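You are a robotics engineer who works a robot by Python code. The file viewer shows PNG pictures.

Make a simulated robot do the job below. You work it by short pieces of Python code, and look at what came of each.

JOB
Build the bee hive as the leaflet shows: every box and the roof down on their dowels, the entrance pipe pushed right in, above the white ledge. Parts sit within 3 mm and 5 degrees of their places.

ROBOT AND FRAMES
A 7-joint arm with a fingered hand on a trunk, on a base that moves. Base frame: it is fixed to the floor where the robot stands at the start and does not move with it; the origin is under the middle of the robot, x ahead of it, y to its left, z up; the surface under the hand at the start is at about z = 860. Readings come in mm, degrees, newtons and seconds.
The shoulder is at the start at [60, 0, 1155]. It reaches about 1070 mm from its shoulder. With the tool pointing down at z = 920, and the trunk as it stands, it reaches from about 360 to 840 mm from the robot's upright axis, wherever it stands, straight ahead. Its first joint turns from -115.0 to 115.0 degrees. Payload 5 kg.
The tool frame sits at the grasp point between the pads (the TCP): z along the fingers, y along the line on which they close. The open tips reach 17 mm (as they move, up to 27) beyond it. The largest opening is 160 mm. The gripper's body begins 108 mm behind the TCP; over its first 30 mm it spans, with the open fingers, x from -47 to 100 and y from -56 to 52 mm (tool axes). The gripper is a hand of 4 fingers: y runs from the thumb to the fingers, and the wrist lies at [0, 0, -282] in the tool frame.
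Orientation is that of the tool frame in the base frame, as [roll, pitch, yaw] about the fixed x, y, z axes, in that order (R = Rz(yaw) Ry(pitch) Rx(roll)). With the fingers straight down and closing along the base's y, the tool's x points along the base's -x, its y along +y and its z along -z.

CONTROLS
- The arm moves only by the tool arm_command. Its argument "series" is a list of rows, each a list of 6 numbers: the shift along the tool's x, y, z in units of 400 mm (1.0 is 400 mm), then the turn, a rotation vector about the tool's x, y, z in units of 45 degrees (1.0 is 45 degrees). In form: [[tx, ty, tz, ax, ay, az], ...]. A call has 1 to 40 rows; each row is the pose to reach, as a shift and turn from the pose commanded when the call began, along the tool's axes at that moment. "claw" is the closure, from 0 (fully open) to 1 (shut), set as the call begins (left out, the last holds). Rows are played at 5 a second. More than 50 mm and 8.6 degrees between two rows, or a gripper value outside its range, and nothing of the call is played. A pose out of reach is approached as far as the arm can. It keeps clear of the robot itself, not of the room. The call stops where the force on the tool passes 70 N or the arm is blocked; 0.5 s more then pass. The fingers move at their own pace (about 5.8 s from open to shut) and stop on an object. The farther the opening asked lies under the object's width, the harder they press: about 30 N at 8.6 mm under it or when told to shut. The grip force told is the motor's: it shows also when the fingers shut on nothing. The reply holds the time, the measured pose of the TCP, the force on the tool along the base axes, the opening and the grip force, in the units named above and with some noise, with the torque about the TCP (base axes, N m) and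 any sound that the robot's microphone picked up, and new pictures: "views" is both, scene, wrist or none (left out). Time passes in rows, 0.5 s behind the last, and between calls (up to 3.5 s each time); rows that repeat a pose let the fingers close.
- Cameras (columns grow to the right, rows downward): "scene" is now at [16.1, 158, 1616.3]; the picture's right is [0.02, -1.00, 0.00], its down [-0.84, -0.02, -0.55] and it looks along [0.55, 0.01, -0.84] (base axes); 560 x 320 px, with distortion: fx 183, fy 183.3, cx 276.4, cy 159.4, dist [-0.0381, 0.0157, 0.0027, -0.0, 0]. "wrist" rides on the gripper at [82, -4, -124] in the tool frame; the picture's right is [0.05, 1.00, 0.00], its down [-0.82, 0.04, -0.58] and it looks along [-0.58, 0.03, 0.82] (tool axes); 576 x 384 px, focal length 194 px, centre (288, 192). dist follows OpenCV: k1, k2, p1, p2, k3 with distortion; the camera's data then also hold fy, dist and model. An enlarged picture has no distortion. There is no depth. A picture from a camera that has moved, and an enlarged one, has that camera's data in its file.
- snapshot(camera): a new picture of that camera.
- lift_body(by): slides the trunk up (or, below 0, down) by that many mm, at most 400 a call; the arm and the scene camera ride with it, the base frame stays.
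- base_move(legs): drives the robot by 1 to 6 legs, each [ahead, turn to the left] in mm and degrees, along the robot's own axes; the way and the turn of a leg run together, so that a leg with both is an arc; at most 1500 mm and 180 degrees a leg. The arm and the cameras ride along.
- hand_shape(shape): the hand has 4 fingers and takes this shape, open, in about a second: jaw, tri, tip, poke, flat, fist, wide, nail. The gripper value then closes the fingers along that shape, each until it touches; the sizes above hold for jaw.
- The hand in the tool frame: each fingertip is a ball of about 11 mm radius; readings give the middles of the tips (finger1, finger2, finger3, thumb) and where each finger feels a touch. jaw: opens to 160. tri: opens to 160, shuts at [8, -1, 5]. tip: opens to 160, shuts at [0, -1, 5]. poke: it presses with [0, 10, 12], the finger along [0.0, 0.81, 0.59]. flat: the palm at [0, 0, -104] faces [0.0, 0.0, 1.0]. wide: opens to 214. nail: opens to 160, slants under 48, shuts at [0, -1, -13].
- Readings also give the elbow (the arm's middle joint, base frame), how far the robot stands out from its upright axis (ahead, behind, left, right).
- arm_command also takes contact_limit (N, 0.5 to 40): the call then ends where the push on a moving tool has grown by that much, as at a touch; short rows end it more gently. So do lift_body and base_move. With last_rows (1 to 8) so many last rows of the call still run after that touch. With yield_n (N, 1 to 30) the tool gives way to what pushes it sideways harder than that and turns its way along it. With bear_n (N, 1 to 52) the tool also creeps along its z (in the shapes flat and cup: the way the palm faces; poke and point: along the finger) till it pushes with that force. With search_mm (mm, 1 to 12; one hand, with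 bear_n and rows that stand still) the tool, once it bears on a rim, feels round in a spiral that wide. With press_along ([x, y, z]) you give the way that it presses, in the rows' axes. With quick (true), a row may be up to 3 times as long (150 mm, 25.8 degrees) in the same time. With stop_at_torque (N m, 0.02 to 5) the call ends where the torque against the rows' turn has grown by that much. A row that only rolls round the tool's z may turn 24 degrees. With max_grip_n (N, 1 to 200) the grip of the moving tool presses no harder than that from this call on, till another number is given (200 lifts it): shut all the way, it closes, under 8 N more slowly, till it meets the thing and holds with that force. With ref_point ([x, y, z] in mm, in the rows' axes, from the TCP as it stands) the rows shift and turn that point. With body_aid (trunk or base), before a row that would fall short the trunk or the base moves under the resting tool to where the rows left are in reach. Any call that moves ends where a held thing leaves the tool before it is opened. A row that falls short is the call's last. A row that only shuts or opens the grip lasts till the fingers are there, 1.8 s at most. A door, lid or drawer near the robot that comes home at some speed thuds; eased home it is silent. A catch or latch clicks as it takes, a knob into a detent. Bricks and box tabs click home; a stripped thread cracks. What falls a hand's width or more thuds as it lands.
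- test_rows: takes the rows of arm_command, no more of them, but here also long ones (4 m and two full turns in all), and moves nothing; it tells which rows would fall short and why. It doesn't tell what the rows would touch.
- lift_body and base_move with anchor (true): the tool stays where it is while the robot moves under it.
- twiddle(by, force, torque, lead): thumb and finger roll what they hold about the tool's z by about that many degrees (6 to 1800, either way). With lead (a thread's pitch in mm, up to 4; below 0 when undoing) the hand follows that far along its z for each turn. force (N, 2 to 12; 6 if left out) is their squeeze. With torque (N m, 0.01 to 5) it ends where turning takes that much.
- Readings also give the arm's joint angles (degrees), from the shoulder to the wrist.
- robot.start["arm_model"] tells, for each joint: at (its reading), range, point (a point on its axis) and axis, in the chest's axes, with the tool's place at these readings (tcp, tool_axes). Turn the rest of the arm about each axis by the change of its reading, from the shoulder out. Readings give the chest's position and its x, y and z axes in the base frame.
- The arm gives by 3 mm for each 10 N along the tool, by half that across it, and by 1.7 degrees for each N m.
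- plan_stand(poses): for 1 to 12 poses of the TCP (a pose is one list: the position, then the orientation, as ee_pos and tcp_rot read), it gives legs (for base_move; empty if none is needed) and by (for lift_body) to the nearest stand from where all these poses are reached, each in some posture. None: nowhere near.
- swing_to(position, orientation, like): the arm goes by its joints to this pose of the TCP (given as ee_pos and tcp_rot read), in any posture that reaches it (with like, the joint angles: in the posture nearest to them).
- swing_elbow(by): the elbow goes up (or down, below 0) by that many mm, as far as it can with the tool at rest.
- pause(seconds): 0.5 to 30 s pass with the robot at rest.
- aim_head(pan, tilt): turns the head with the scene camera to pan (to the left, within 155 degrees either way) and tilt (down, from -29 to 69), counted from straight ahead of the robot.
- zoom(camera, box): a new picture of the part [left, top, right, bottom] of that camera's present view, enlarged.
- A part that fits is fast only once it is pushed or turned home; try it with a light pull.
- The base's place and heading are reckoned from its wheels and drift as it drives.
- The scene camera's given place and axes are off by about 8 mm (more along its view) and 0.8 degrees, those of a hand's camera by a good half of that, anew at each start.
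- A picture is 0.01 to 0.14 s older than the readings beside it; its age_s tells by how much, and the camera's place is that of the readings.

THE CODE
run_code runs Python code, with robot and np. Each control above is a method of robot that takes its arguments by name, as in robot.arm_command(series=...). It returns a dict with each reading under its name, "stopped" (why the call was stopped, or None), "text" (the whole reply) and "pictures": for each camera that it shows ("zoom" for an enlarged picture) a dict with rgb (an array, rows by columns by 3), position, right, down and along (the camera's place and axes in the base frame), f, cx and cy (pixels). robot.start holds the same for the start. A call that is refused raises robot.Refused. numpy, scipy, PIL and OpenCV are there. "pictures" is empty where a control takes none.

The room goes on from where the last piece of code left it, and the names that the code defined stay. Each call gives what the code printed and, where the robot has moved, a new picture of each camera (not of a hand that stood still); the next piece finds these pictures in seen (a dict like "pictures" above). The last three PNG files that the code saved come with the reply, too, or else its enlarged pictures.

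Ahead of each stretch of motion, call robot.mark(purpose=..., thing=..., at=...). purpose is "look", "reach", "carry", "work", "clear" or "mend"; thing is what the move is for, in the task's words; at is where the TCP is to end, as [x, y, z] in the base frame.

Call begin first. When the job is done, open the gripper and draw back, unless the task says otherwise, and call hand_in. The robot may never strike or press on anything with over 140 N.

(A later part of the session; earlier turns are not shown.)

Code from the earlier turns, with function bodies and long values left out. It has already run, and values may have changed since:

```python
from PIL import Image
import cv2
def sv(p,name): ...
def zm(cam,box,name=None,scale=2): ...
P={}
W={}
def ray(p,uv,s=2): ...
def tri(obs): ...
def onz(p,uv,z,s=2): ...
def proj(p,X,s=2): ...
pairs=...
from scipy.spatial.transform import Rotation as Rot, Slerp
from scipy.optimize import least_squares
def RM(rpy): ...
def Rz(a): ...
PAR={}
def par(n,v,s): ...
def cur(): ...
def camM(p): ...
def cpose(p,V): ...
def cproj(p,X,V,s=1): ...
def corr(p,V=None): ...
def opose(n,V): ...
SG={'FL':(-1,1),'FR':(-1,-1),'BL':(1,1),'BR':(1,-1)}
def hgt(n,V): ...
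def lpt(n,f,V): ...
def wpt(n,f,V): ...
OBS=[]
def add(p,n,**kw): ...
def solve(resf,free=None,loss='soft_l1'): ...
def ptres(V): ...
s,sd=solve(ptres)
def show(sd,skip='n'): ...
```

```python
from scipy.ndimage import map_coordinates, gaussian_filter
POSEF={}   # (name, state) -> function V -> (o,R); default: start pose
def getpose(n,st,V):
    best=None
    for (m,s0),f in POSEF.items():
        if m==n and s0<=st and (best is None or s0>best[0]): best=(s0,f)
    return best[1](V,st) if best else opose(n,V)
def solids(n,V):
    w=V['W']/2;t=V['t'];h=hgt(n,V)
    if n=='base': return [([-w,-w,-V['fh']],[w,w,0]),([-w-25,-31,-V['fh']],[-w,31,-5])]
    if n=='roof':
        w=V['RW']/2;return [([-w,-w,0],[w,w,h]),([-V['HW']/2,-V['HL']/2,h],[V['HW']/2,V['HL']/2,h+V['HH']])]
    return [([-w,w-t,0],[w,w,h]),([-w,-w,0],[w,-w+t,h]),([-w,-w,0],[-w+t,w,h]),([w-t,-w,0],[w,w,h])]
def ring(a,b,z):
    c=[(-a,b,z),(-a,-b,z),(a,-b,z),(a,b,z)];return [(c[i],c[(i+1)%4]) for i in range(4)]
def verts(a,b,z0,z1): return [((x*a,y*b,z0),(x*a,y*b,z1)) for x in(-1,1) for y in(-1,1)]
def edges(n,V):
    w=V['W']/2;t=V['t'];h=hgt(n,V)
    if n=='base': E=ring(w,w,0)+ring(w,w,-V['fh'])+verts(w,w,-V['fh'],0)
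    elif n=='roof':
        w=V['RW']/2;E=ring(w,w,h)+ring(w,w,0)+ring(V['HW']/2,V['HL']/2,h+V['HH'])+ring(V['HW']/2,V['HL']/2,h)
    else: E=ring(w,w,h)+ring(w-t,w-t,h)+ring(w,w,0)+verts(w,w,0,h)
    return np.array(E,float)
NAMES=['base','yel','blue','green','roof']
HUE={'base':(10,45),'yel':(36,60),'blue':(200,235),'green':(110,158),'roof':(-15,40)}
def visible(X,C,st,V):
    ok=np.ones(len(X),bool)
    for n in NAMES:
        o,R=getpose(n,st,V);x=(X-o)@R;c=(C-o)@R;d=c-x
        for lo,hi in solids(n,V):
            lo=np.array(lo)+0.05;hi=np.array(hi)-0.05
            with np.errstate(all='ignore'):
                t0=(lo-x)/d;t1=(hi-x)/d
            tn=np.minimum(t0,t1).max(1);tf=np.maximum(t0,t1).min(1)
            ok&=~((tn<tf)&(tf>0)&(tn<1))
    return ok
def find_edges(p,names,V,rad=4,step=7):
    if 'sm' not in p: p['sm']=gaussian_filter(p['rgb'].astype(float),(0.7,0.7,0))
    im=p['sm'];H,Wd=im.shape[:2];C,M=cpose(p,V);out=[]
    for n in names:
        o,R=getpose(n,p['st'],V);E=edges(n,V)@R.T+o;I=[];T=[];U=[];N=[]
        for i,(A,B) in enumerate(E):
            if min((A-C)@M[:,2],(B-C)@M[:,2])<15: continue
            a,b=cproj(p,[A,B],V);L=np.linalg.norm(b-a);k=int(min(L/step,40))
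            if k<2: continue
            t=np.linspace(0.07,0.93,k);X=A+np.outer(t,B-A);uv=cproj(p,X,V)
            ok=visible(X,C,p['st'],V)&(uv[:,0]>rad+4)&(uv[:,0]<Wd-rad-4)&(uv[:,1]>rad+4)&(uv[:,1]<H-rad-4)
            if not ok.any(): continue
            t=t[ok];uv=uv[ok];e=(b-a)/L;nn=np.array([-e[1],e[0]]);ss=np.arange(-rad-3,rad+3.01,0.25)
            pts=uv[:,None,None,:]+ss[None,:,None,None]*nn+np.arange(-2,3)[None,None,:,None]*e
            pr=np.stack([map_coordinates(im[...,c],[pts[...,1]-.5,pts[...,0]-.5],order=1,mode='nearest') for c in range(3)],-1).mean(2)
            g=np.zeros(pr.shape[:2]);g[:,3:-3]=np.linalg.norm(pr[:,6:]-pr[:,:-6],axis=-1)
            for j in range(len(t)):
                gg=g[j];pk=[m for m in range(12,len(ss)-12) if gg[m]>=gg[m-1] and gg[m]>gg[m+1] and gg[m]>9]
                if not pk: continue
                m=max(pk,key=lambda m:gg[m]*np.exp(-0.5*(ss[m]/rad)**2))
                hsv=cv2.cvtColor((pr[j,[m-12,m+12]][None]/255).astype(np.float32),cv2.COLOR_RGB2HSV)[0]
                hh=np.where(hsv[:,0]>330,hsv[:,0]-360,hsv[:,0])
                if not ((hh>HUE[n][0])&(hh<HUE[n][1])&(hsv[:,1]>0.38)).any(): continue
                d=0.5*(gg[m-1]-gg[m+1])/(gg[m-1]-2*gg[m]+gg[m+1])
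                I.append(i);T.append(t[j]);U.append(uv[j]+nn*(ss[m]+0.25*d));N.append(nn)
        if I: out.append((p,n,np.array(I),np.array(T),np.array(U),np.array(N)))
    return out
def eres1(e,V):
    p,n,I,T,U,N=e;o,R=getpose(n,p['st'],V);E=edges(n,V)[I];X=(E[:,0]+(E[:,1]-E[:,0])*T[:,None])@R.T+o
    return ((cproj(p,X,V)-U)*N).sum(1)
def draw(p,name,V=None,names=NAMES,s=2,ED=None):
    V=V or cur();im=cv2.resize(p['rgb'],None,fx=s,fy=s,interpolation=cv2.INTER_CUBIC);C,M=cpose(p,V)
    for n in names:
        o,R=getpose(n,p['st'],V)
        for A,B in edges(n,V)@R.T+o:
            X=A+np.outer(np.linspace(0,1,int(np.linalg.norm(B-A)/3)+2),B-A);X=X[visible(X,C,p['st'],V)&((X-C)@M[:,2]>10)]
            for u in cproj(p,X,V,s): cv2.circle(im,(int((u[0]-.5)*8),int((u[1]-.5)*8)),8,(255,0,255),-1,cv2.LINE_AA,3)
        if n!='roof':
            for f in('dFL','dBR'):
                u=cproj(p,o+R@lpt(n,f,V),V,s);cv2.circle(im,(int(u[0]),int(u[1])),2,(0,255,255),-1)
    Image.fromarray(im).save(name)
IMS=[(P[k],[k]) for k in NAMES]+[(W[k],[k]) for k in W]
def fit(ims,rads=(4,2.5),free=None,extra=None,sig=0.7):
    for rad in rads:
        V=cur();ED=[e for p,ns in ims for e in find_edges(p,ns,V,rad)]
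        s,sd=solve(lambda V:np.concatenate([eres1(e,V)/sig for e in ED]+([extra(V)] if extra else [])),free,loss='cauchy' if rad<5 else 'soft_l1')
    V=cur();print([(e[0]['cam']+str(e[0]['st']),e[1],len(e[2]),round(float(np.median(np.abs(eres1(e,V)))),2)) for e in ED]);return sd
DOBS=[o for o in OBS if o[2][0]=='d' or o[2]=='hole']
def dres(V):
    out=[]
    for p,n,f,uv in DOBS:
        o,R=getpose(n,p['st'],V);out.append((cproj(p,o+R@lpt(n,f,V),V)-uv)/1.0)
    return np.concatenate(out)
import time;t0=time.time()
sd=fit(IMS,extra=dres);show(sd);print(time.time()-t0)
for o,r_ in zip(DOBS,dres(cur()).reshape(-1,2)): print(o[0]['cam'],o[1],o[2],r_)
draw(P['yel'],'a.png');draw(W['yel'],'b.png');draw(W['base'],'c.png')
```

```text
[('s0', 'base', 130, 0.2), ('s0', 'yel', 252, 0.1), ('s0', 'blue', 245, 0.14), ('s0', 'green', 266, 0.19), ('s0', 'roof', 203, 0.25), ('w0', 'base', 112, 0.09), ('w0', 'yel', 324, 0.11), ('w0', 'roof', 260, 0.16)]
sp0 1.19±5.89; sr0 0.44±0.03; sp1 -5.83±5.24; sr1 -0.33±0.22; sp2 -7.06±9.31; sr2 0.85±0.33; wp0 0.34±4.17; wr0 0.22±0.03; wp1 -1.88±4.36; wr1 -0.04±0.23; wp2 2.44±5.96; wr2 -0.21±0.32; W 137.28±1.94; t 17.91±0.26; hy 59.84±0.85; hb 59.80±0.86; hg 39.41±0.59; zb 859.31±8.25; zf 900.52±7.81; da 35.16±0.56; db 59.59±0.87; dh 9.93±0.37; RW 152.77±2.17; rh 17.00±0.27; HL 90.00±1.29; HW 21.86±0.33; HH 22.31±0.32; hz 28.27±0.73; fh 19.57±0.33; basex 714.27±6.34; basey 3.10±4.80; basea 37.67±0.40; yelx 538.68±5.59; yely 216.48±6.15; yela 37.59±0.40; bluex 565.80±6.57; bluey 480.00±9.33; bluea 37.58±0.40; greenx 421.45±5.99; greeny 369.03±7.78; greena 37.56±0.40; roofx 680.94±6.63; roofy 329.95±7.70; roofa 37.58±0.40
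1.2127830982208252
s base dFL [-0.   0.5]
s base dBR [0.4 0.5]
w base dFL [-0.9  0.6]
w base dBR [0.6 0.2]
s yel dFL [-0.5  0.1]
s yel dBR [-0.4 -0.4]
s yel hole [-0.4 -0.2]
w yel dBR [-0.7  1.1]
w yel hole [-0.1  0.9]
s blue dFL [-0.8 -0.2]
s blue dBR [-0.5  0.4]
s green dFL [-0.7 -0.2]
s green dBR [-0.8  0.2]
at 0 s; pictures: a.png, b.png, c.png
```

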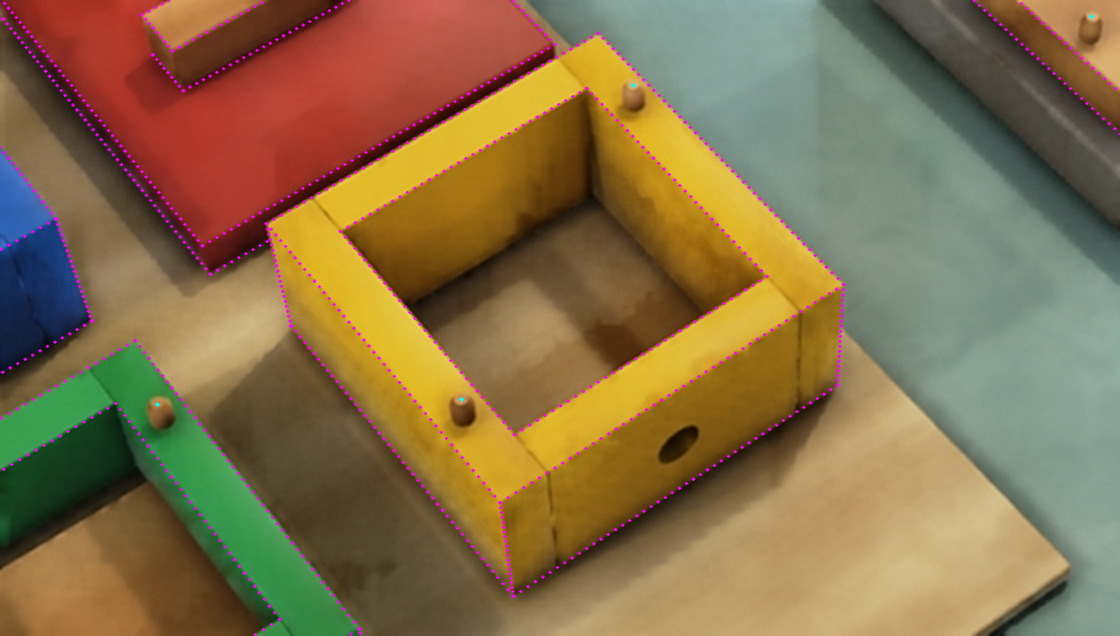

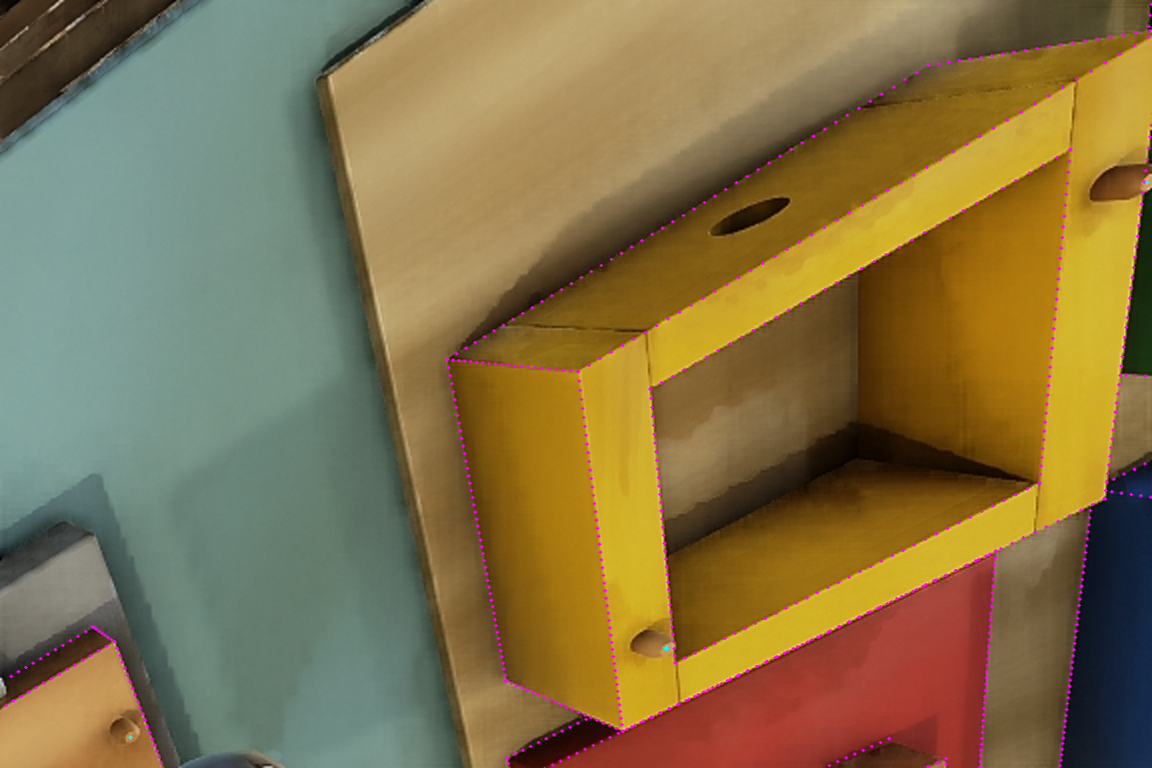

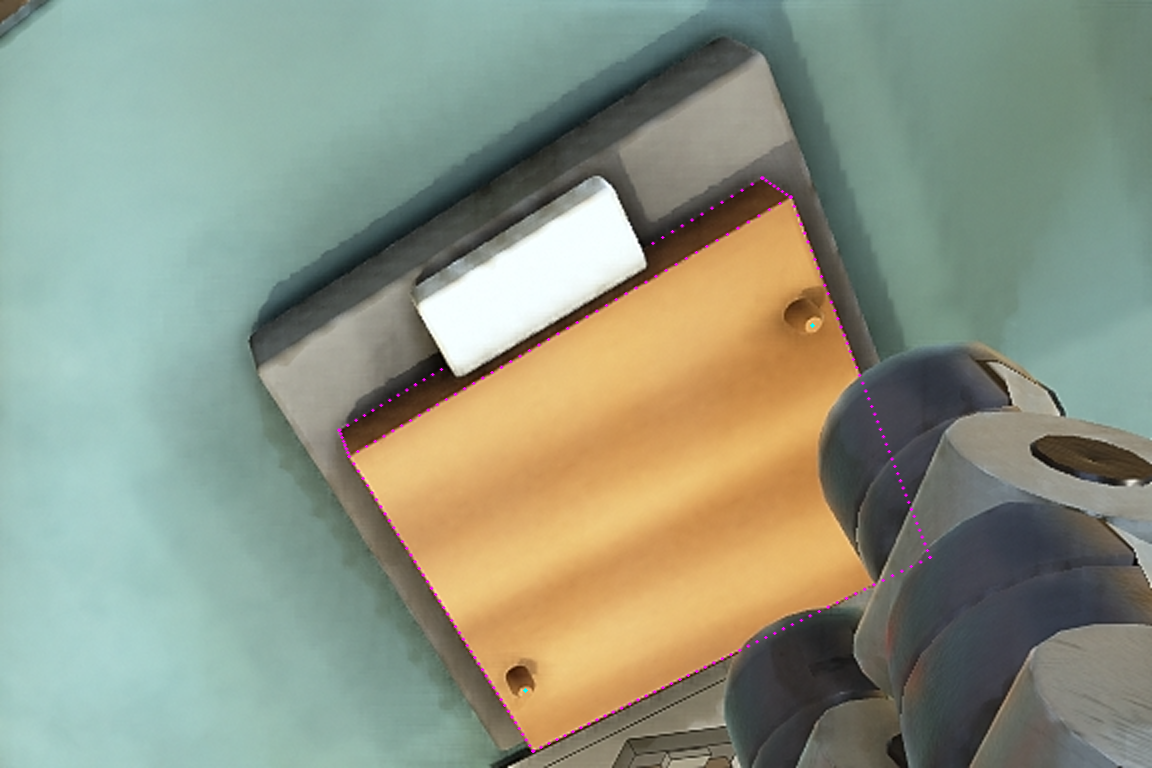

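```python
ST=0
LAST=robot.start
CMD=[np.array(robot.start['ee_pos'],float),RM(robot.start['tcp_rot'])]
def Rdown(a): return RM([180,0,180+a])
def torows(poses,ref=None):
    p0,R0=ref or CMD
    return [list(map(float,np.r_[R0.T@(p-p0)/400,np.degrees(Rot.from_matrix(R0.T@R).as_rotvec())/45])) for p,R in poses]
A0=37.6
V=cur()
for n,z in (('yel',910),('base',950),('blue',910),('base',1010),('green',890),('base',1050),('roof',895),('base',1100)):
    r=robot.test_rows(series=torows([(np.array([V[n+'x'],V[n+'y'],1100]),Rdown(A0)),(np.array([V[n+'x'],V[n+'y'],z]),Rdown(A0))]));print(n,z,r['text'])
c=corr(P['pipe'])
for uv in [(500,286),(573,294),(460,448),(535,459)]: print(onz(c,uv,V['zb']+22))
H0=zm('scene',[335,35,420,110],'a.png')
L0=zm('scene',[250,45,340,135],'b.png');L0['cam']='s';L0['st']=0
H1=zm('wrist',[85,130,500,384],'c.png')
```

```text
yel 910 every row is in reach
fingertips at the last pose, as now bent (base frame): [[460.0, 268.0, 903.0], [483.0, 287.0, 903.0], [507.0, 305.0, 903.0], [595.0, 143.0, 906.0]]
base 950 every row is in reach
fingertips at the last pose, as now bent (base frame): [[635.0, 55.0, 943.0], [659.0, 73.0, 943.0], [683.0, 92.0, 943.0], [770.0, -71.0, 947.0]]
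blue 910 every row is in reach
fingertips at the last pose, as now bent (base frame): [[486.0, 532.0, 903.0], [510.0, 550.0, 903.0], [534.0, 568.0, 903.0], [621.0, 406.0, 906.0]]
base 1010 every row is in reach
fingertips at the last pose, as now bent (base frame): [[635.0, 55.0, 1003.0], [659.0, 73.0, 1003.0], [683.0, 92.0, 1003.0], [770.0, -71.0, 1007.0]]
green 890 every row is in reach
fingertips at the last pose, as now bent (base frame): [[342.0, 420.0, 883.0], [366.0, 439.0, 883.0], [390.0, 457.0, 883.0], [477.0, 295.0, 886.0]]
base 1050 every row is in reach
fingertips at the last pose, as now bent (base frame): [[635.0, 55.0, 1043.0], [659.0, 73.0, 1043.0], [683.0, 92.0, 1043.0], [770.0, -71.0, 1047.0]]
roof 895 every row is in reach
fingertips at the last pose, as now bent (base frame): [[602.0, 382.0, 888.0], [625.0, 400.0, 888.0], [649.0, 419.0, 888.0], [737.0, 256.0, 891.0]]
base 1100 every row is in reach
fingertips at the last pose, as now bent (base frame): [[635.0, 55.0, 1093.0], [659.0, 73.0, 1093.0], [683.0, 92.0, 1093.0], [770.0, -71.0, 1097.0]]
[299.1 313.3 881.3]
[297.7 300.9 881.3]
[271.3 316.8 881.3]
[269.5 304.2 881.3]
at 0 s; pictures: scene, wrist, a.png, b.png, c.png
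```

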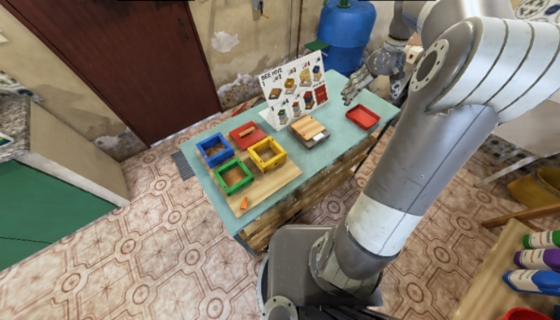

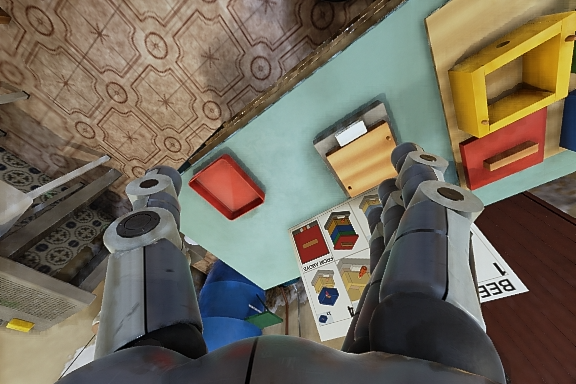

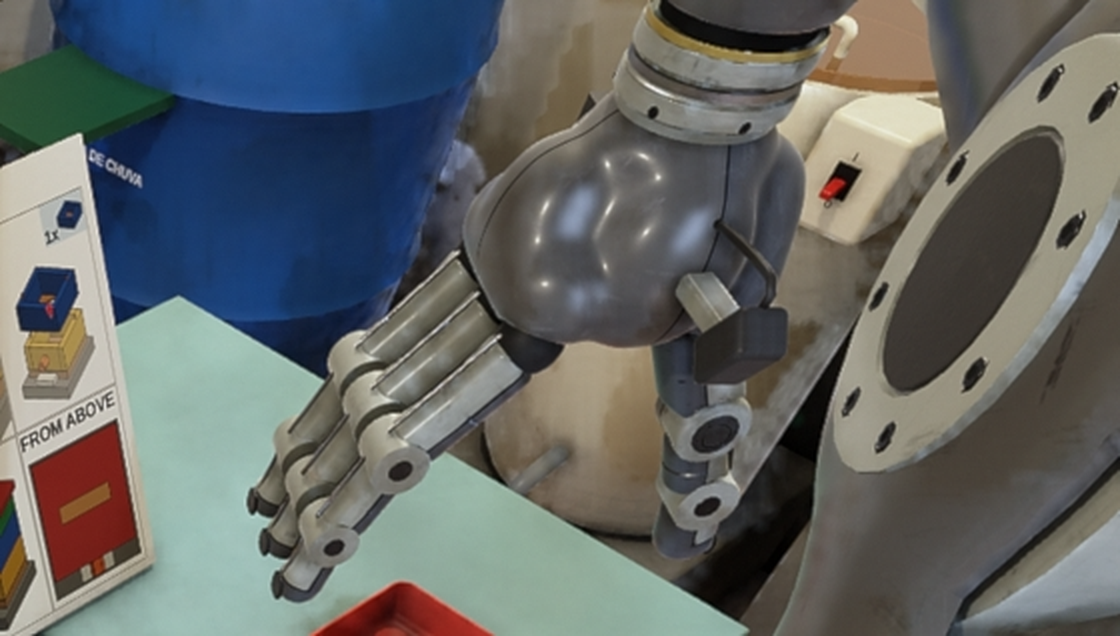

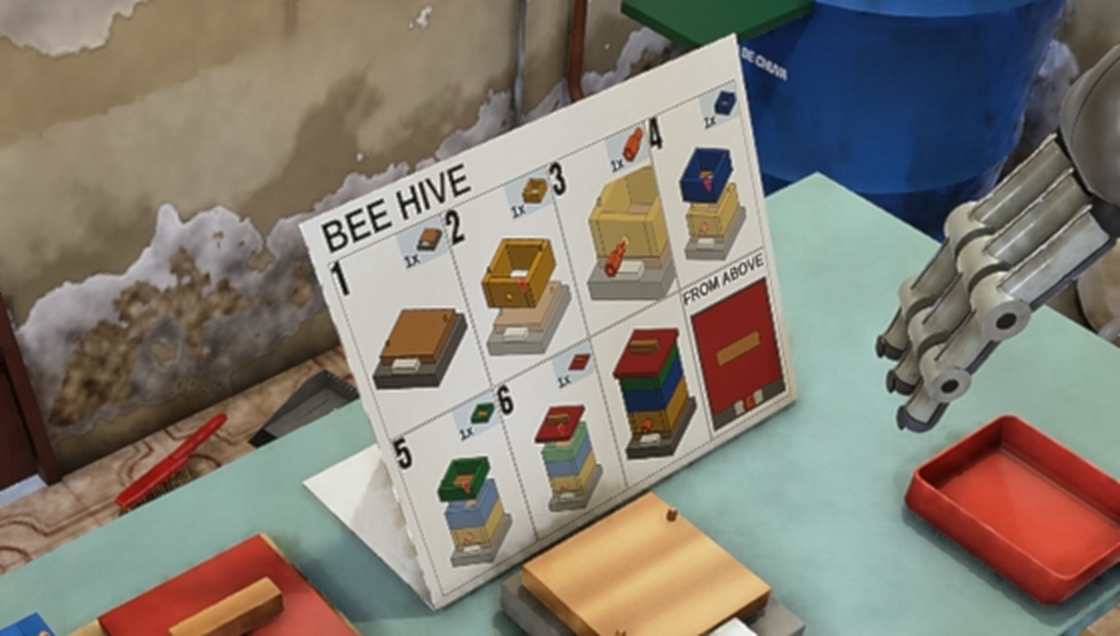

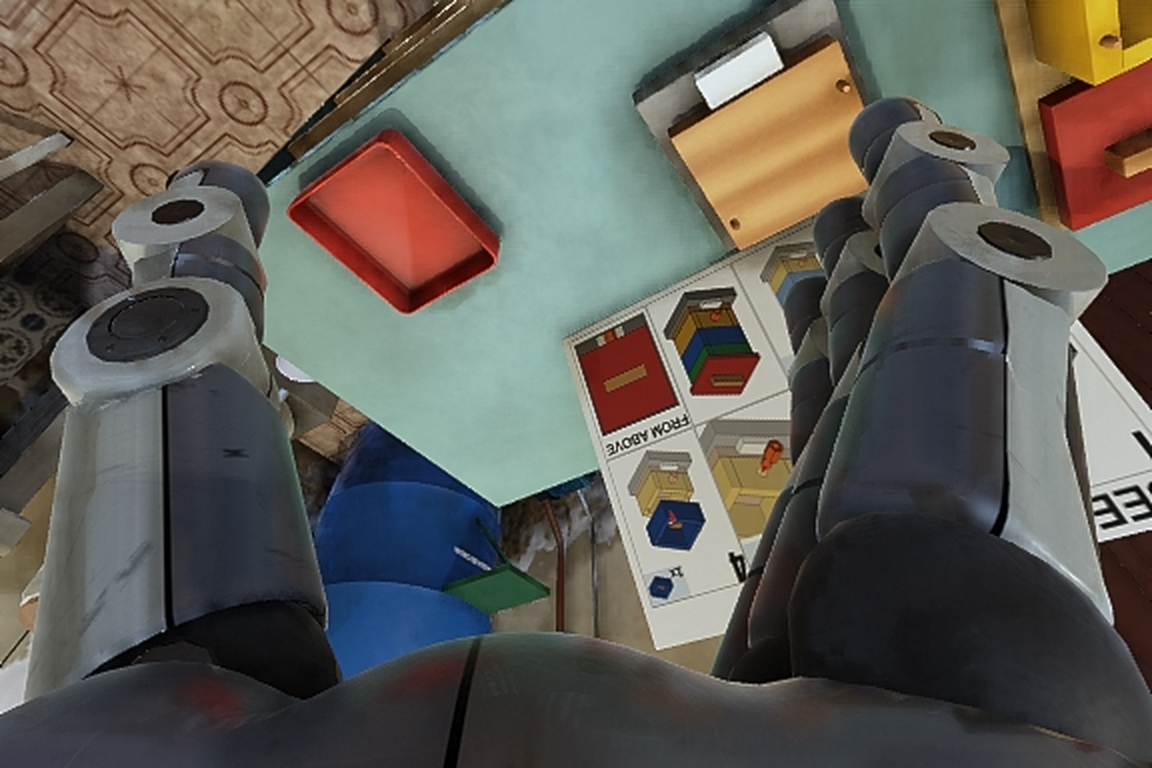

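```python
H1['cam']='w';H1['st']=0
p0=np.array(robot.start['ee_pos']);R0=RM(robot.start['tcp_rot'])
def intool(p,uv,x):
    o,d=ray(p,uv);o=R0.T@(o-p0);d=R0.T@d;return o+d*(x-o[0])/d[0]
for nm,uv,x in (('f dist',(952,140),42),('f mid',(1014,240),43),('t dist',(176,212),13),('t mid',(148,323),14),('f1 tip',(893,135),30),('f2 tip',(848,228),0),('f3tip',(812,300),-30),('th tip',(225,196),0)): print(nm,intool(corr(H1),uv,x))
cl=corr(L0);ch=corr(H1)
Bo,BR=opose('base',cur())
for a,b in (((737,35),(656,650)),((797,398),(563,338))):
    x,e=tri([(cl,a),(ch,b)]);print(x,e,BR.T@(x-Bo))
x=onz(cl,(436,608),853);print(x,BR.T@(x-Bo))
w0=dict(robot.start['pictures']['wrist']);w0.update(cam='w',st=0)
x,e=tri([(cl,(300,225)),(corr(w0),(528*2,291*2))]);print(x,e,BR.T@(x-Bo))
```

```text
f dist [ 42.   69.8 -27.6]
f mid [ 43.   57.  -62.2]
t dist [ 13.  -86.6 -21.4]
t mid [ 14.  -70.9 -55.7]
f1 tip [30.  78.5  1.7]
f2 tip [ 0.  79.7  5.2]
f3tip [-30.   80.3   8.2]
th tip [  0.  -93.9   6.3]
[1099.8  -74.6 1119.9] [0.3, 0.3] [ 257.7 -297.1  219.4]
[ 981.6 -165.3  856. ] [1.2, 1.2] [ 108.7 -296.7  -44.6]
[725.8 167.8 853. ] [109.8 123.4 -47.5]
[ 842.5  261.4 1118. ] [0.7, 0.7] [259.3 126.1 217.4]
at 0 s; pictures: none, as the robot has not moved
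```

```python
def path(pts,R1=None,step=42,rad=60,rot=(0,1),ease=True,start=None):
    p0,R0=start or CMD;R1=R0 if R1 is None else R1
    Q=[np.array(p0,float)]+[np.array(p,float) for p in pts];D=[Q[0]]
    for i in range(1,len(Q)-1):
        a,b,c=Q[i-1:i+2];la,lc=np.linalg.norm(a-b),np.linalg.norm(c-b);rr=rad[i-1] if hasattr(rad,'__len__') else rad
        s=b+(a-b)/la*min(rr,la*(0.999 if i==1 else .5));e=b+(c-b)/lc*min(rr,lc*(0.999 if i==len(Q)-2 else .5))
        D+=[(1-t)**2*s+2*t*(1-t)*b+t*t*e for t in np.linspace(0,1,20)]
    D=np.array(D+[Q[-1]]);S=np.r_[0,np.cumsum(np.linalg.norm(np.diff(D,axis=0),axis=1)+1e-9)];L=S[-1]
    rv=Rot.from_matrix(R0.T@R1).as_rotvec()
    for n in range(1,41):
        w=np.array([min(1,(i+1)/2.6,(n-i)/2.6) if ease else 1 for i in range(n)]);u=np.cumsum(w)/w.sum()
        ur=np.clip((u-rot[0])/(rot[1]-rot[0]),0,1)
        if np.diff(np.r_[0,u]).max()*L<=step and np.diff(np.r_[0,ur]).max()*np.degrees(np.linalg.norm(rv))<=8: break
    return [(np.array([np.interp(x*L,S,D[:,k]) for k in range(3)]),R0@Rot.from_rotvec(rv*y).as_matrix()) for x,y in zip(u,ur)]
TP={0:(p0,R0)};RD={0:robot.start}
def note(r,show=True):
    global ST,LAST
    ST+=1;LAST=r;RD[ST]=r;TP[ST]=(np.array(r['ee_pos'],float),RM(r['tcp_rot']))
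    if show: print(f'--ST {ST}\n'+'\n'.join(l for l in r['text'].split('\n') if not l.startswith(('stands out','chest axes','head pan','trunk travel','elbow'))))
def go(poses,show=True,**kw):
    r=robot.arm_command(series=torows(poses),**kw);note(r,show)
    if r['stopped'] or 'bear_n' in kw or 'yield_n' in kw: CMD[:]=TP[ST]
    else: CMD[:]=poses[-1]
    if show: print('cmd',CMD[0],'stopped',r['stopped'])
    return r
def mark(purpose,thing,at): robot.mark(purpose=purpose,thing=thing,at=[round(float(x),1) for x in at])
V=cur();tgt=np.array([V['yelx'],V['yely'],985])
mark('reach','yellow box',tgt)
ps=path([tgt+[0,0,70],tgt],Rdown(A0),step=46,rot=(0,0.85));print(len(ps))
r=go(ps,claw=0)
```

```text
13
--ST 1
time_s: 3.2
ee_pos: [537.2, 215.0, 986.4]
tcp_rot: [-179.7, -0.1, -142.2]
contact_force: [1.0, -0.3, 0.3]
moment: [0.02, 0.01, 0.01]
finger_gap: 160.3
gripper_force: 0.1
shape: jaw
fingertips: [[30.1, 90.4, 5.9], [-0.2, 89.9, 5.5], [-30.4, 90.7, 5.8], [0.1, -92.0, 3.8]]
joint angles: [-3.1, 26.8, 26.4, 105.4, -31.2, 60.1, -107.4]
joints allow a turn about the tool's z of: [360.0, -80.0]
robot x, y, heading: [-1.9, 4.1, 0.2]
chest position: [-0.4, -0.8, 1154.4]
cmd [538.7 216.5 985. ] stopped None
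at 3 s; pictures: scene, wrist
```

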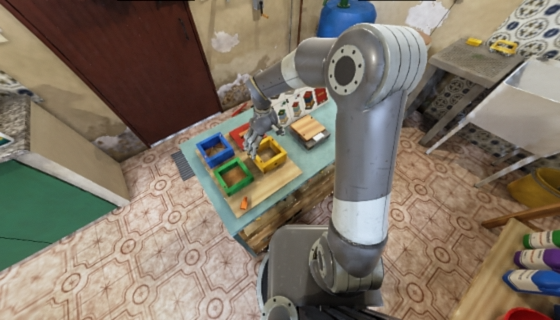

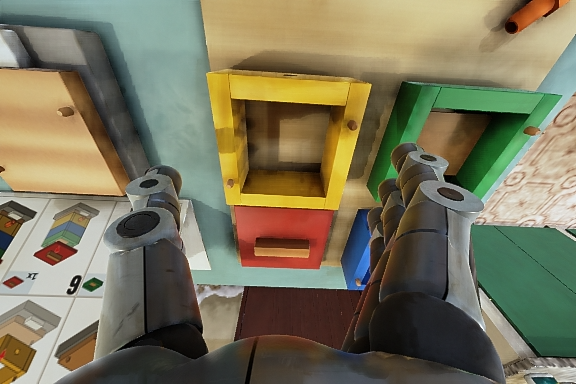

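```python
w0=robot.start['pictures']['wrist']
CT=R0.T@(w0['position']-p0);CR=R0.T@camM(w0);print(CT,CR*1000)
def tcp_of(p):
    R=camM(p)@CR.T;return p['position']-R@CT,R
def eul(R): return Rot.from_matrix(R).as_euler('xyz',degrees=True)
a,b=tcp_of(seen['wrist']);print(a,np.round(eul(b),2).tolist(),seen['scene']['position'])
def noise(c,st):
    for i in range(6):
        if f'n{c}{st}_{i}' not in PAR: par(f'n{c}{st}_{i}',0,0.4 if i<3 else 0.1)
def shot(cam,box=None,name=None):
    if box is None:
        p=robot.snapshot(camera=cam)['pictures'][cam]
    else: p=zm(cam,box,name)
    p['cam']=cam[0];p['st']=ST
    if cam=='wrist': noise('w',ST)
    return p
noise('w',0)
q1=shot('wrist',[195,60,385,275]);q2=shot('wrist',[0,20,170,205]);q3=shot('wrist',[360,70,570,215]);q4=shot('wrist',[490,0,576,50],'c.png')
print(tcp_of(q1)[0])
draw(q1,'a.png');draw(q2,'b.png')
```

```text
[  81.4   -5.5 -123.8] [[  53.1 -814.2 -578.2]
 [ 998.6   42.6   31.7]
 [  -1.2 -579.1  815.3]]
[534.9 217.2 985.6] [-179.78, -0.29, -142.31] [  16.   158.1 1616.3]
[534.9 217.2 985.6]
at 3 s; pictures: c.png, a.png, b.png
```

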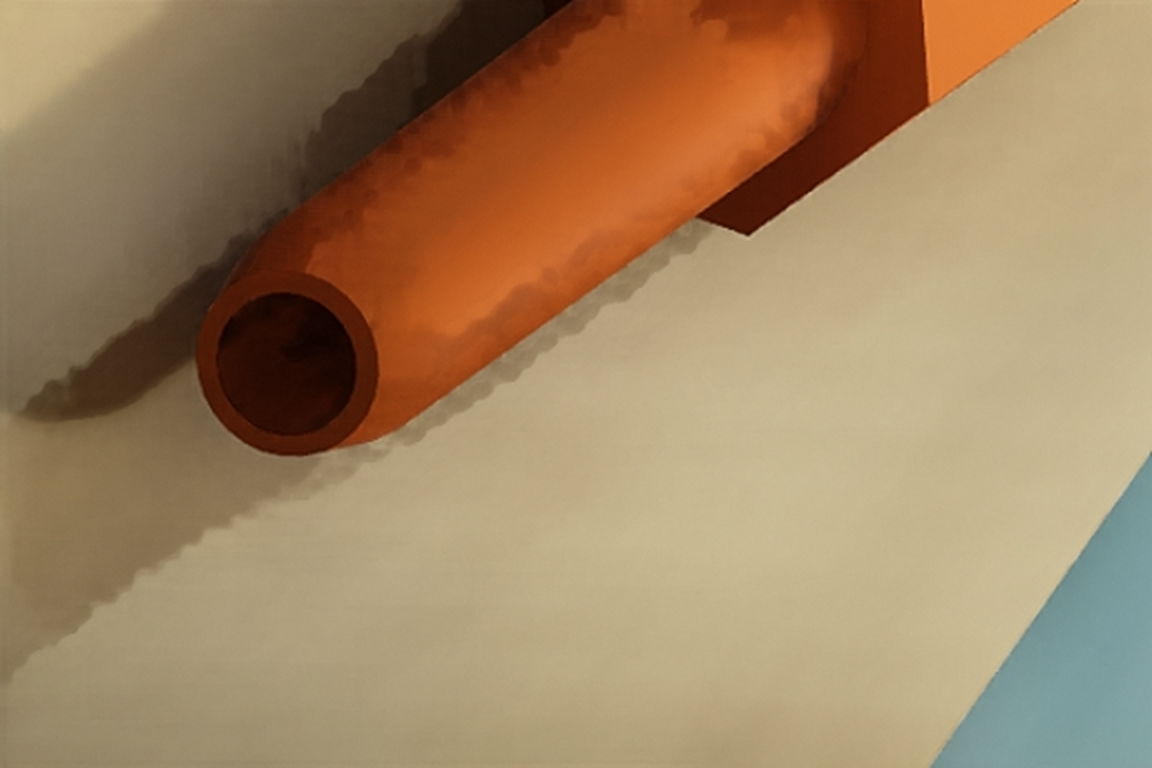

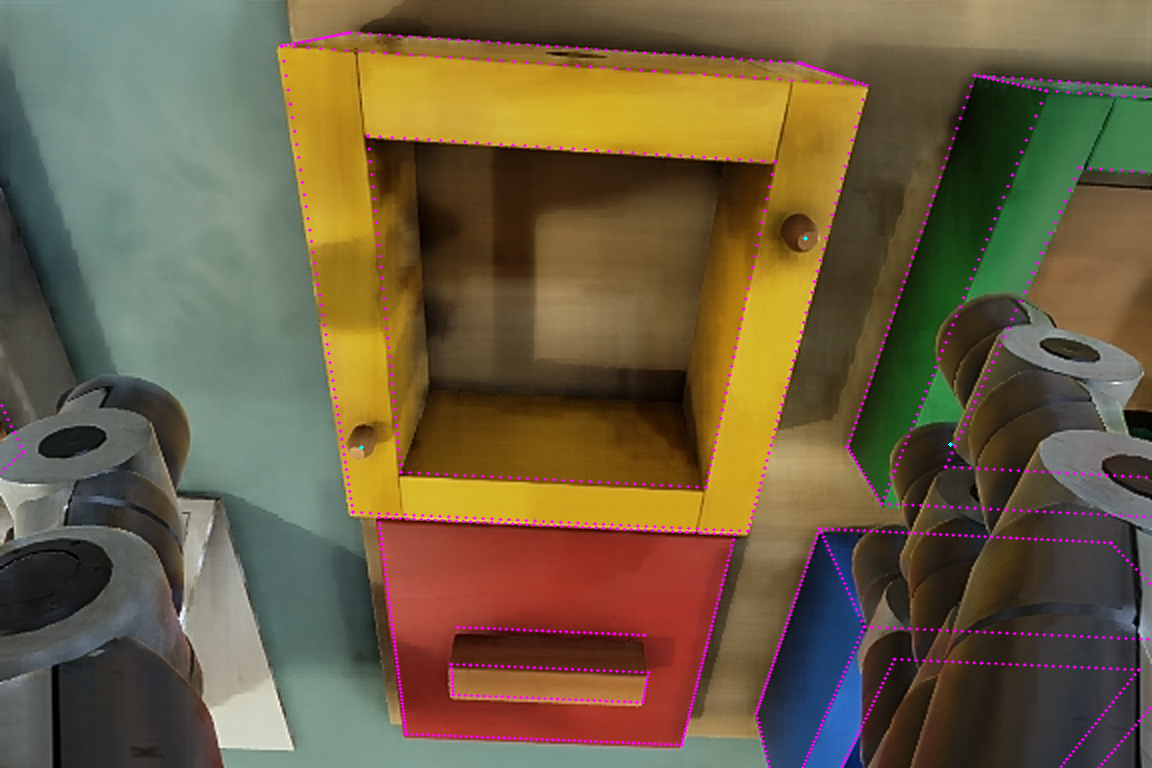

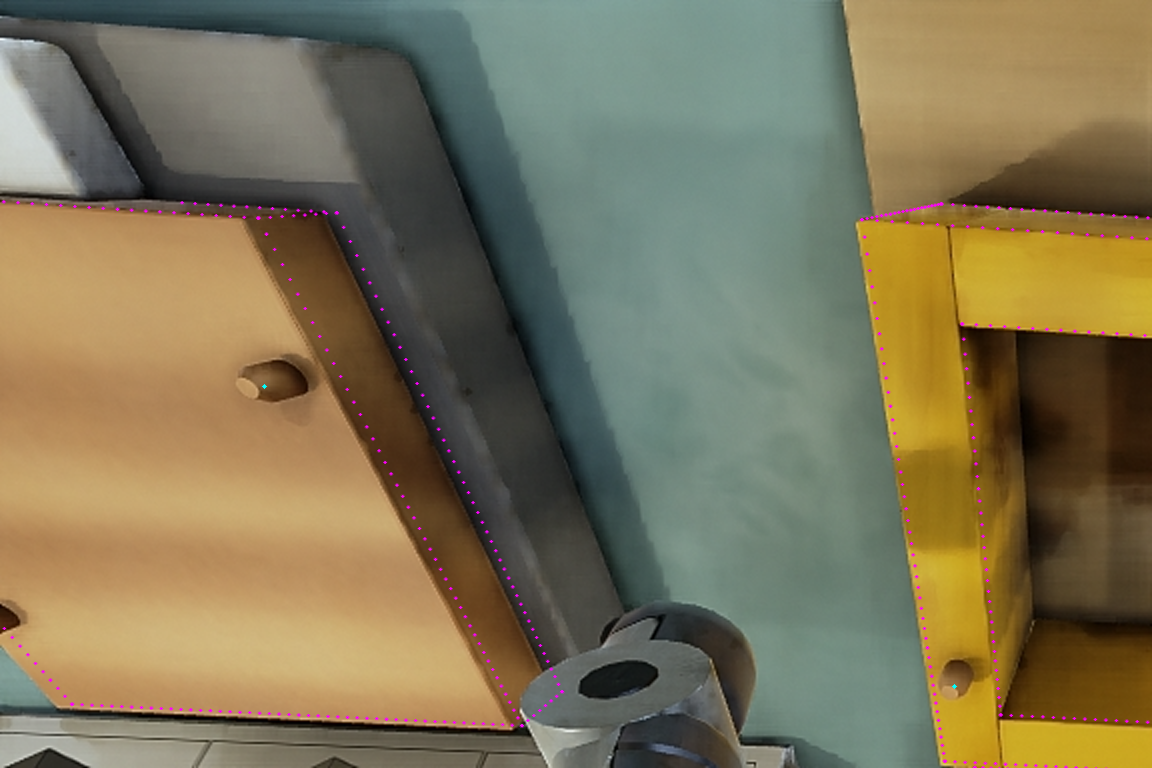

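```python
for q,n,f,uv in ((q1,'yel','dFL',(805,241)),(q1,'yel','dBR',(357,452)),(q2,'base','dFL',(248,389)),(q2,'yel','dBR',(951,691))): DOBS.append((q,n,f,np.array(uv)/2))
V=cur();ED0=[e for p,ns in IMS for e in find_edges(p,ns,V,2.5)]
s,sd=solve(lambda V:np.concatenate([eres1(e,V)/0.7 for e in ED0]+[dres(V)*2]))
IMS+=[(q1,['yel','roof']),(q2,['base','yel']),(q3,['green'])]
sd=fit(IMS,rads=(6,4,2.5),extra=dres);show(sd,'?')
draw(q1,'a.png');draw(q2,'b.png');draw(q3,'c.png')
print(robot.test_rows(series=[[0]*6]))
```

```text
[('s0', 'base', 129, 0.19), ('s0', 'yel', 253, 0.1), ('s0', 'blue', 245, 0.16), ('s0', 'green', 265, 0.18), ('s0', 'roof', 206, 0.37), ('w0', 'base', 114, 0.14), ('w0', 'yel', 324, 0.14), ('w0', 'roof', 227, 0.25), ('w1', 'yel', 269, 0.11), ('w1', 'roof', 118, 0.35), ('w1', 'base', 138, 0.15), ('w1', 'yel', 121, 0.15), ('w1', 'green', 206, 0.27)]
sp0 2.43±1.31; sr0 0.46±0.03; sp1 -3.14±3.59; sr1 -0.19±0.19; sp2 -3.68±5.28; sr2 0.89±0.28; wp0 2.29±3.09; wr0 0.19±0.08; wp1 -7.65±3.92; wr1 -0.07±0.20; wp2 -2.16±4.99; wr2 -0.15±0.28; W 135.33±0.43; t 17.68±0.06; hy 59.06±0.20; hb 58.93±0.24; hg 38.85±0.18; zb 865.53±6.03; zf 906.70±6.02; da 34.68±0.21; db 58.71±0.25; dh 9.75±0.25; RW 150.70±0.48; rh 16.76±0.14; HL 88.70±0.33; HW 21.66±0.14; HH 22.19±0.10; hz 27.93±0.61; fh 19.56±0.11; basex 704.15±2.48; basey 1.33±4.25; basea 37.55±0.34; yelx 531.39±2.51; yely 212.24±3.44; yela 37.48±0.33; bluex 558.41±3.68; bluey 471.86±3.93; bluea 37.48±0.34; greenx 415.97±2.95; greeny 362.74±3.05; greena 37.42±0.34; roofx 671.72±3.20; roofy 323.68±4.32; roofa 37.49±0.34; nw0_0 -0.01±0.40; nw0_1 0.06±0.40; nw0_2 0.10±0.40; nw0_3 -0.05±0.08; nw0_4 0.06±0.08; nw0_5 -0.02±0.07; nw1_0 0.00±0.40; nw1_1 -0.05±0.40; nw1_2 -0.12±0.41; nw1_3 0.07±0.08; nw1_4 -0.01±0.08; nw1_5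 0.02±0.07
{'stopped': None, 'text': 'every row is in reach\nfingertips at the last pose, as now bent (base frame): [[459.0, 268.0, 979.0], [483.0, 287.0, 979.0], [507.0, 305.0, 979.0], [594.0, 143.0, 981.0]]', 'every row is in reach': '', 'fingertips at the last pose, as now bent (base frame)': [[459.0, 268.0, 979.0], [483.0, 287.0, 979.0], [507.0, 305.0, 979.0], [594.0, 143.0, 981.0]], 'pictures': {}}
at 3 s; pictures: scene, wrist, a.png, b.png, c.png
```

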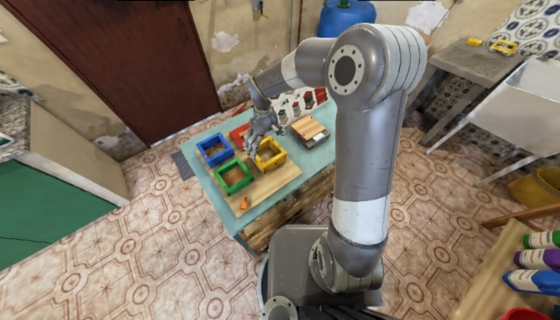

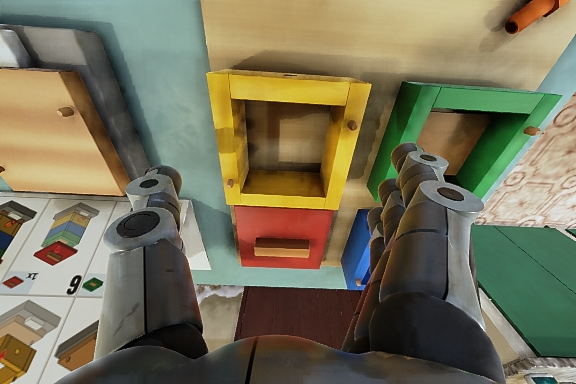

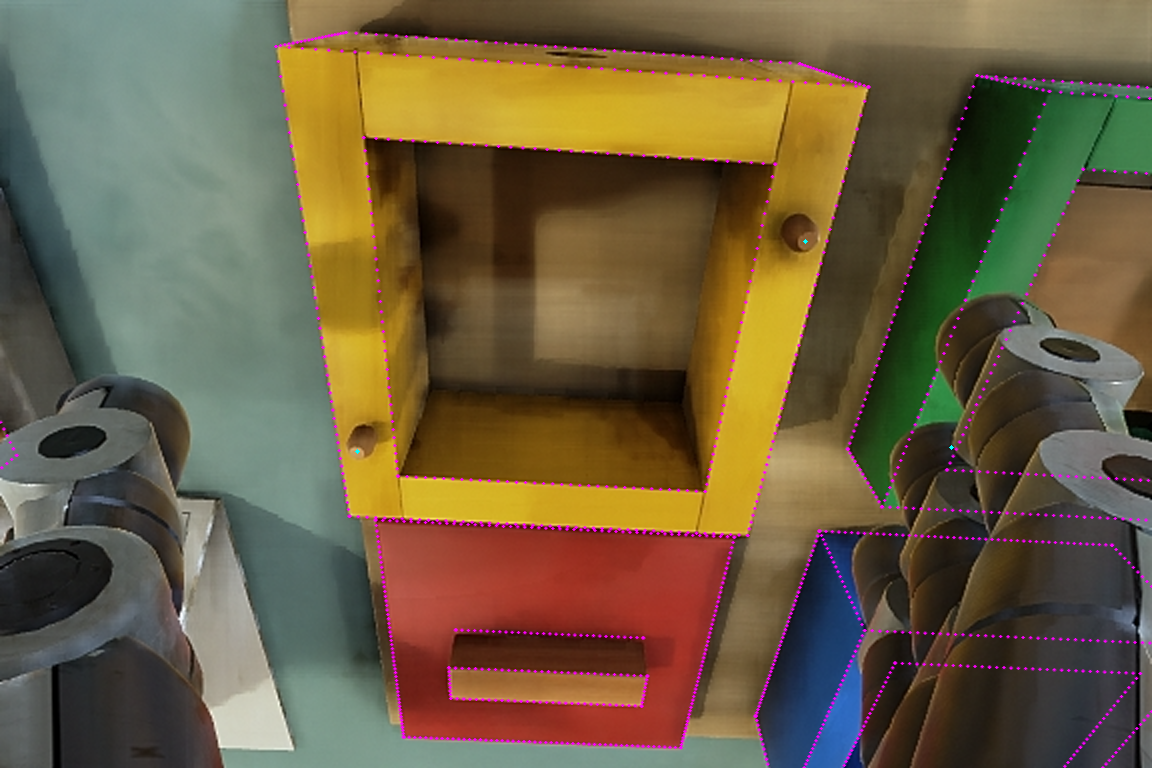

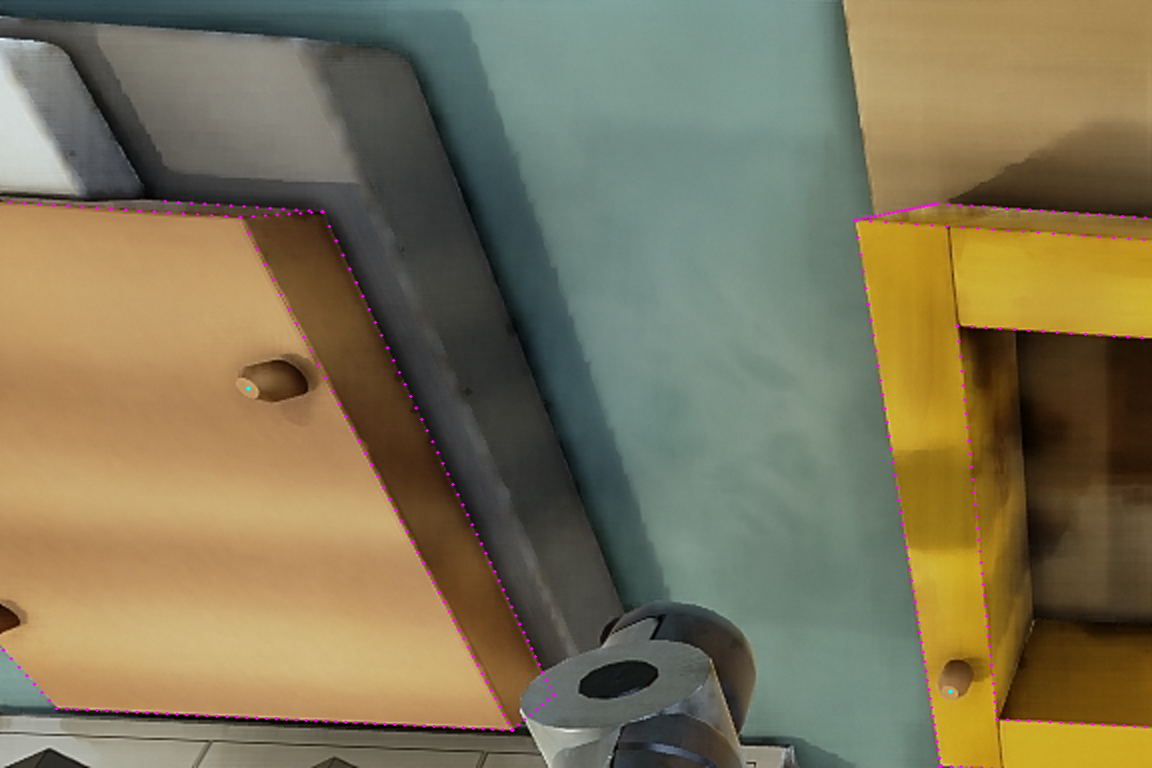

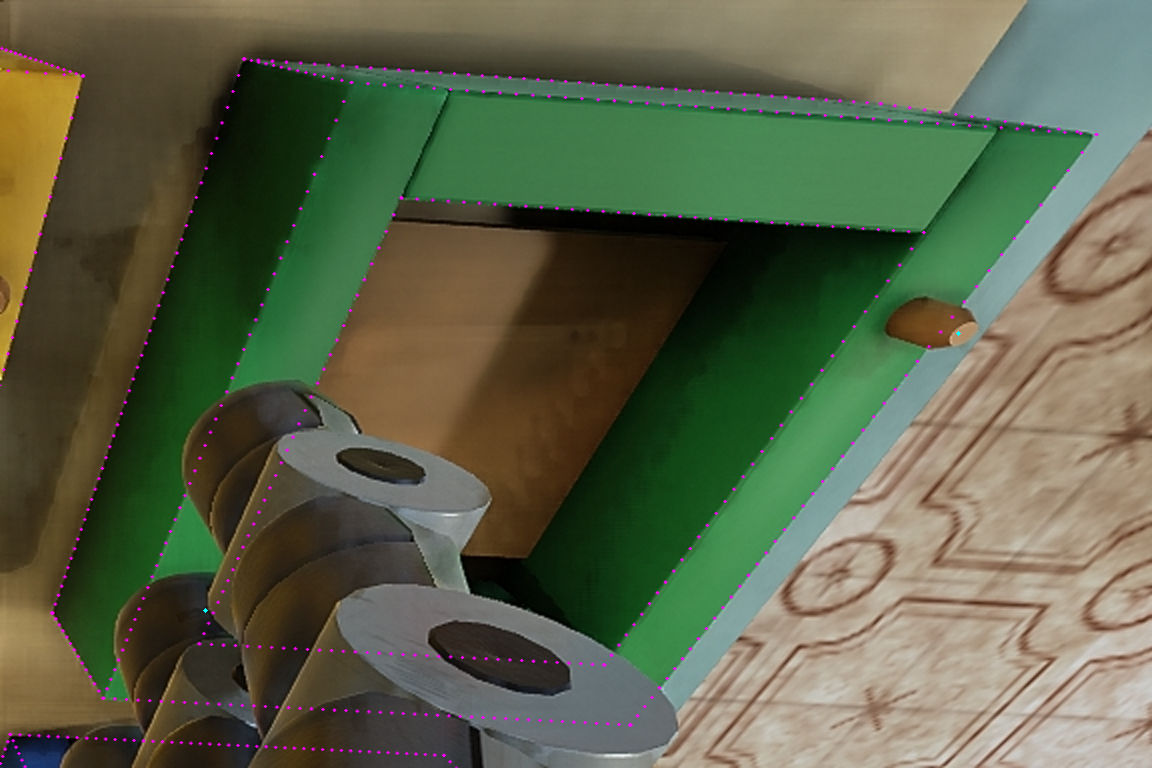

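```python
CT=np.array([82.,-4,-124])
CR=Rot.from_matrix([R0.T@camM(w0),TP[1][1].T@camM(q1),Rdown(0).T@camM(w0)]).mean().as_matrix()
tips0=np.array([[30.1,90.4,6.2],[0,90.4,6],[-30.1,90.4,6.2],[0.1,-92.2,3.9]])
SIL=[]
def addsil(p,tip,pts):
    for uv in pts: SIL.append((p,np.array(tip,float),np.array(uv)/2))
addsil(q1,tips0[0],[(936,348),(940,325),(953,308),(975,297),(1000,293),(942,375)])
addsil(q1,tips0[1],[(890,465),(895,442),(912,428),(935,422)])
addsil(q1,tips0[2],[(852,565),(858,542),(875,530),(895,526)])
addsil(q1,tips0[3],[(190,437),(184,412),(168,392),(145,379),(120,374),(187,460)])
addsil(q3,tips0[0],[(182,466),(188,435),(208,408),(240,388),(280,380),(188,500)])
addsil(q3,tips0[1],[(114,640),(120,612),(140,590),(175,575)])
addsil(q2,tips0[3],[(756,672),(749,643),(728,618),(700,605),(670,601),(750,700)])
par('rt',11,0.6)
def silres(V):
    c=CT+CR@np.array([V['wp0'],V['wp1'],V['wp2']]);M=CR@Rot.from_rotvec(np.radians([V['wr0'],V['wr1'],V['wr2']])).as_matrix()
    d=np.array([[(uv[0]-p['cx'])/p['f'],(uv[1]-p['cy'])/p['f'],1] for p,t,uv in SIL])@M.T;d/=np.linalg.norm(d,axis=1)[:,None]
    T=np.array([t for p,t,uv in SIL])
    return (np.linalg.norm(np.cross(T-c,d),axis=1)-V['rt'])/0.5
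print(silres(cur())*.5)
ext=lambda V:np.r_[dres(V),silres(V)]
V=cur();ED0=[e for p,ns in IMS for e in find_edges(p,ns,V,2.5)]
s,sd=solve(lambda V:np.concatenate([eres1(e,V)/0.7 for e in ED0]+[ext(V)]))
sd=fit(IMS,rads=(2.5,),extra=ext);show(sd,'?');print(silres(cur())*.5)
for p in (w0,q1): a,b=tcp_of(p);print(a,np.round(eul(b),2).tolist())
```

```text
[ 3.   4.8  5.6  5.3  4.6  0.7  3.2  5.2  5.5  4.9  2.9  4.6  4.5  3.9  0.7  3.1  5.   6.4  7.2 -1.   2.9  4.4  5.1  5.2  4.7  1.2  3.1  4.5  5.
  4.8  0.9  3.4  5.5  6.6  7.2 -1.3]
[('s0', 'base', 129, 0.18), ('s0', 'yel', 254, 0.09), ('s0', 'blue', 245, 0.16), ('s0', 'green', 266, 0.18), ('s0', 'roof', 203, 0.34), ('w0', 'base', 114, 0.13), ('w0', 'yel', 323, 0.14), ('w0', 'roof', 227, 0.24), ('w1', 'yel', 269, 0.12), ('w1', 'roof', 118, 0.34), ('w1', 'base', 139, 0.18), ('w1', 'yel', 121, 0.16), ('w1', 'green', 206, 0.27)]
sp0 1.79±1.06; sr0 0.46±0.03; sp1 -5.84±0.92; sr1 -0.35±0.06; sp2 -8.34±1.46; sr2 0.65±0.08; wp0 3.18±0.32; wr0 0.20±0.08; wp1 -2.62±0.45; wr1 0.07±0.09; wp2 -2.58±0.99; wr2 -0.49±0.09; W 136.05±0.28; t 17.77±0.04; hy 59.37±0.16; hb 59.25±0.20; hg 39.05±0.16; zb 866.91±1.59; zf 908.26±1.53; da 34.88±0.20; db 59.02±0.21; dh 9.81±0.25; RW 151.50±0.32; rh 16.87±0.13; HL 89.22±0.26; HW 21.71±0.12; HH 22.28±0.09; hz 28.05±0.61; fh 19.66±0.10; basex 708.38±0.76; basey 4.70±0.58; basea 37.85±0.10; yelx 533.54±0.58; yely 215.83±0.68; yela 37.77±0.09; bluex 559.35±0.85; bluey 476.97±1.14; bluea 37.78±0.11; greenx 416.73±0.70; greeny 366.54±0.91; greena 37.71±0.10; roofx 674.05±0.79; roofy 328.61±0.93; roofa 37.80±0.10; nw0_0 0.29±0.45; nw0_1 0.28±0.47; nw0_2 0.55±0.71; nw0_3 0.03±0.08; nw0_4 0.04±0.08; nw0_5 -0.07±0.08; nw1_0 -0.30±0.46; nw1_1 -0.28±0.47; nw1_2 -0.69±0.78; nw1_3 0.14±0.09; nw1_4 0.02±0.07; nw1_5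 -0.05±0.08; rt 11.78±0.44
[-0.2  0.5  0.6 -0.  -0.6 -0.4 -0.1  0.6  0.2 -0.6 -0.1 -0.1 -0.9 -1.6 -0.2 -0.3  0.   0.4  1.   0.6 -0.1  0.2  0.2 -0.1 -0.5 -0.1 -0.   0.2 -0.2
 -0.7 -0.1 -0.   0.3  0.6  1.   0.3]
[ 601.5 -185.8 1182.3] [-179.97, -0.0, 179.97]
[536.5 216.5 985.5] [-179.75, -0.19, -142.24]
at 3 s; pictures: none, as the robot has not moved
```

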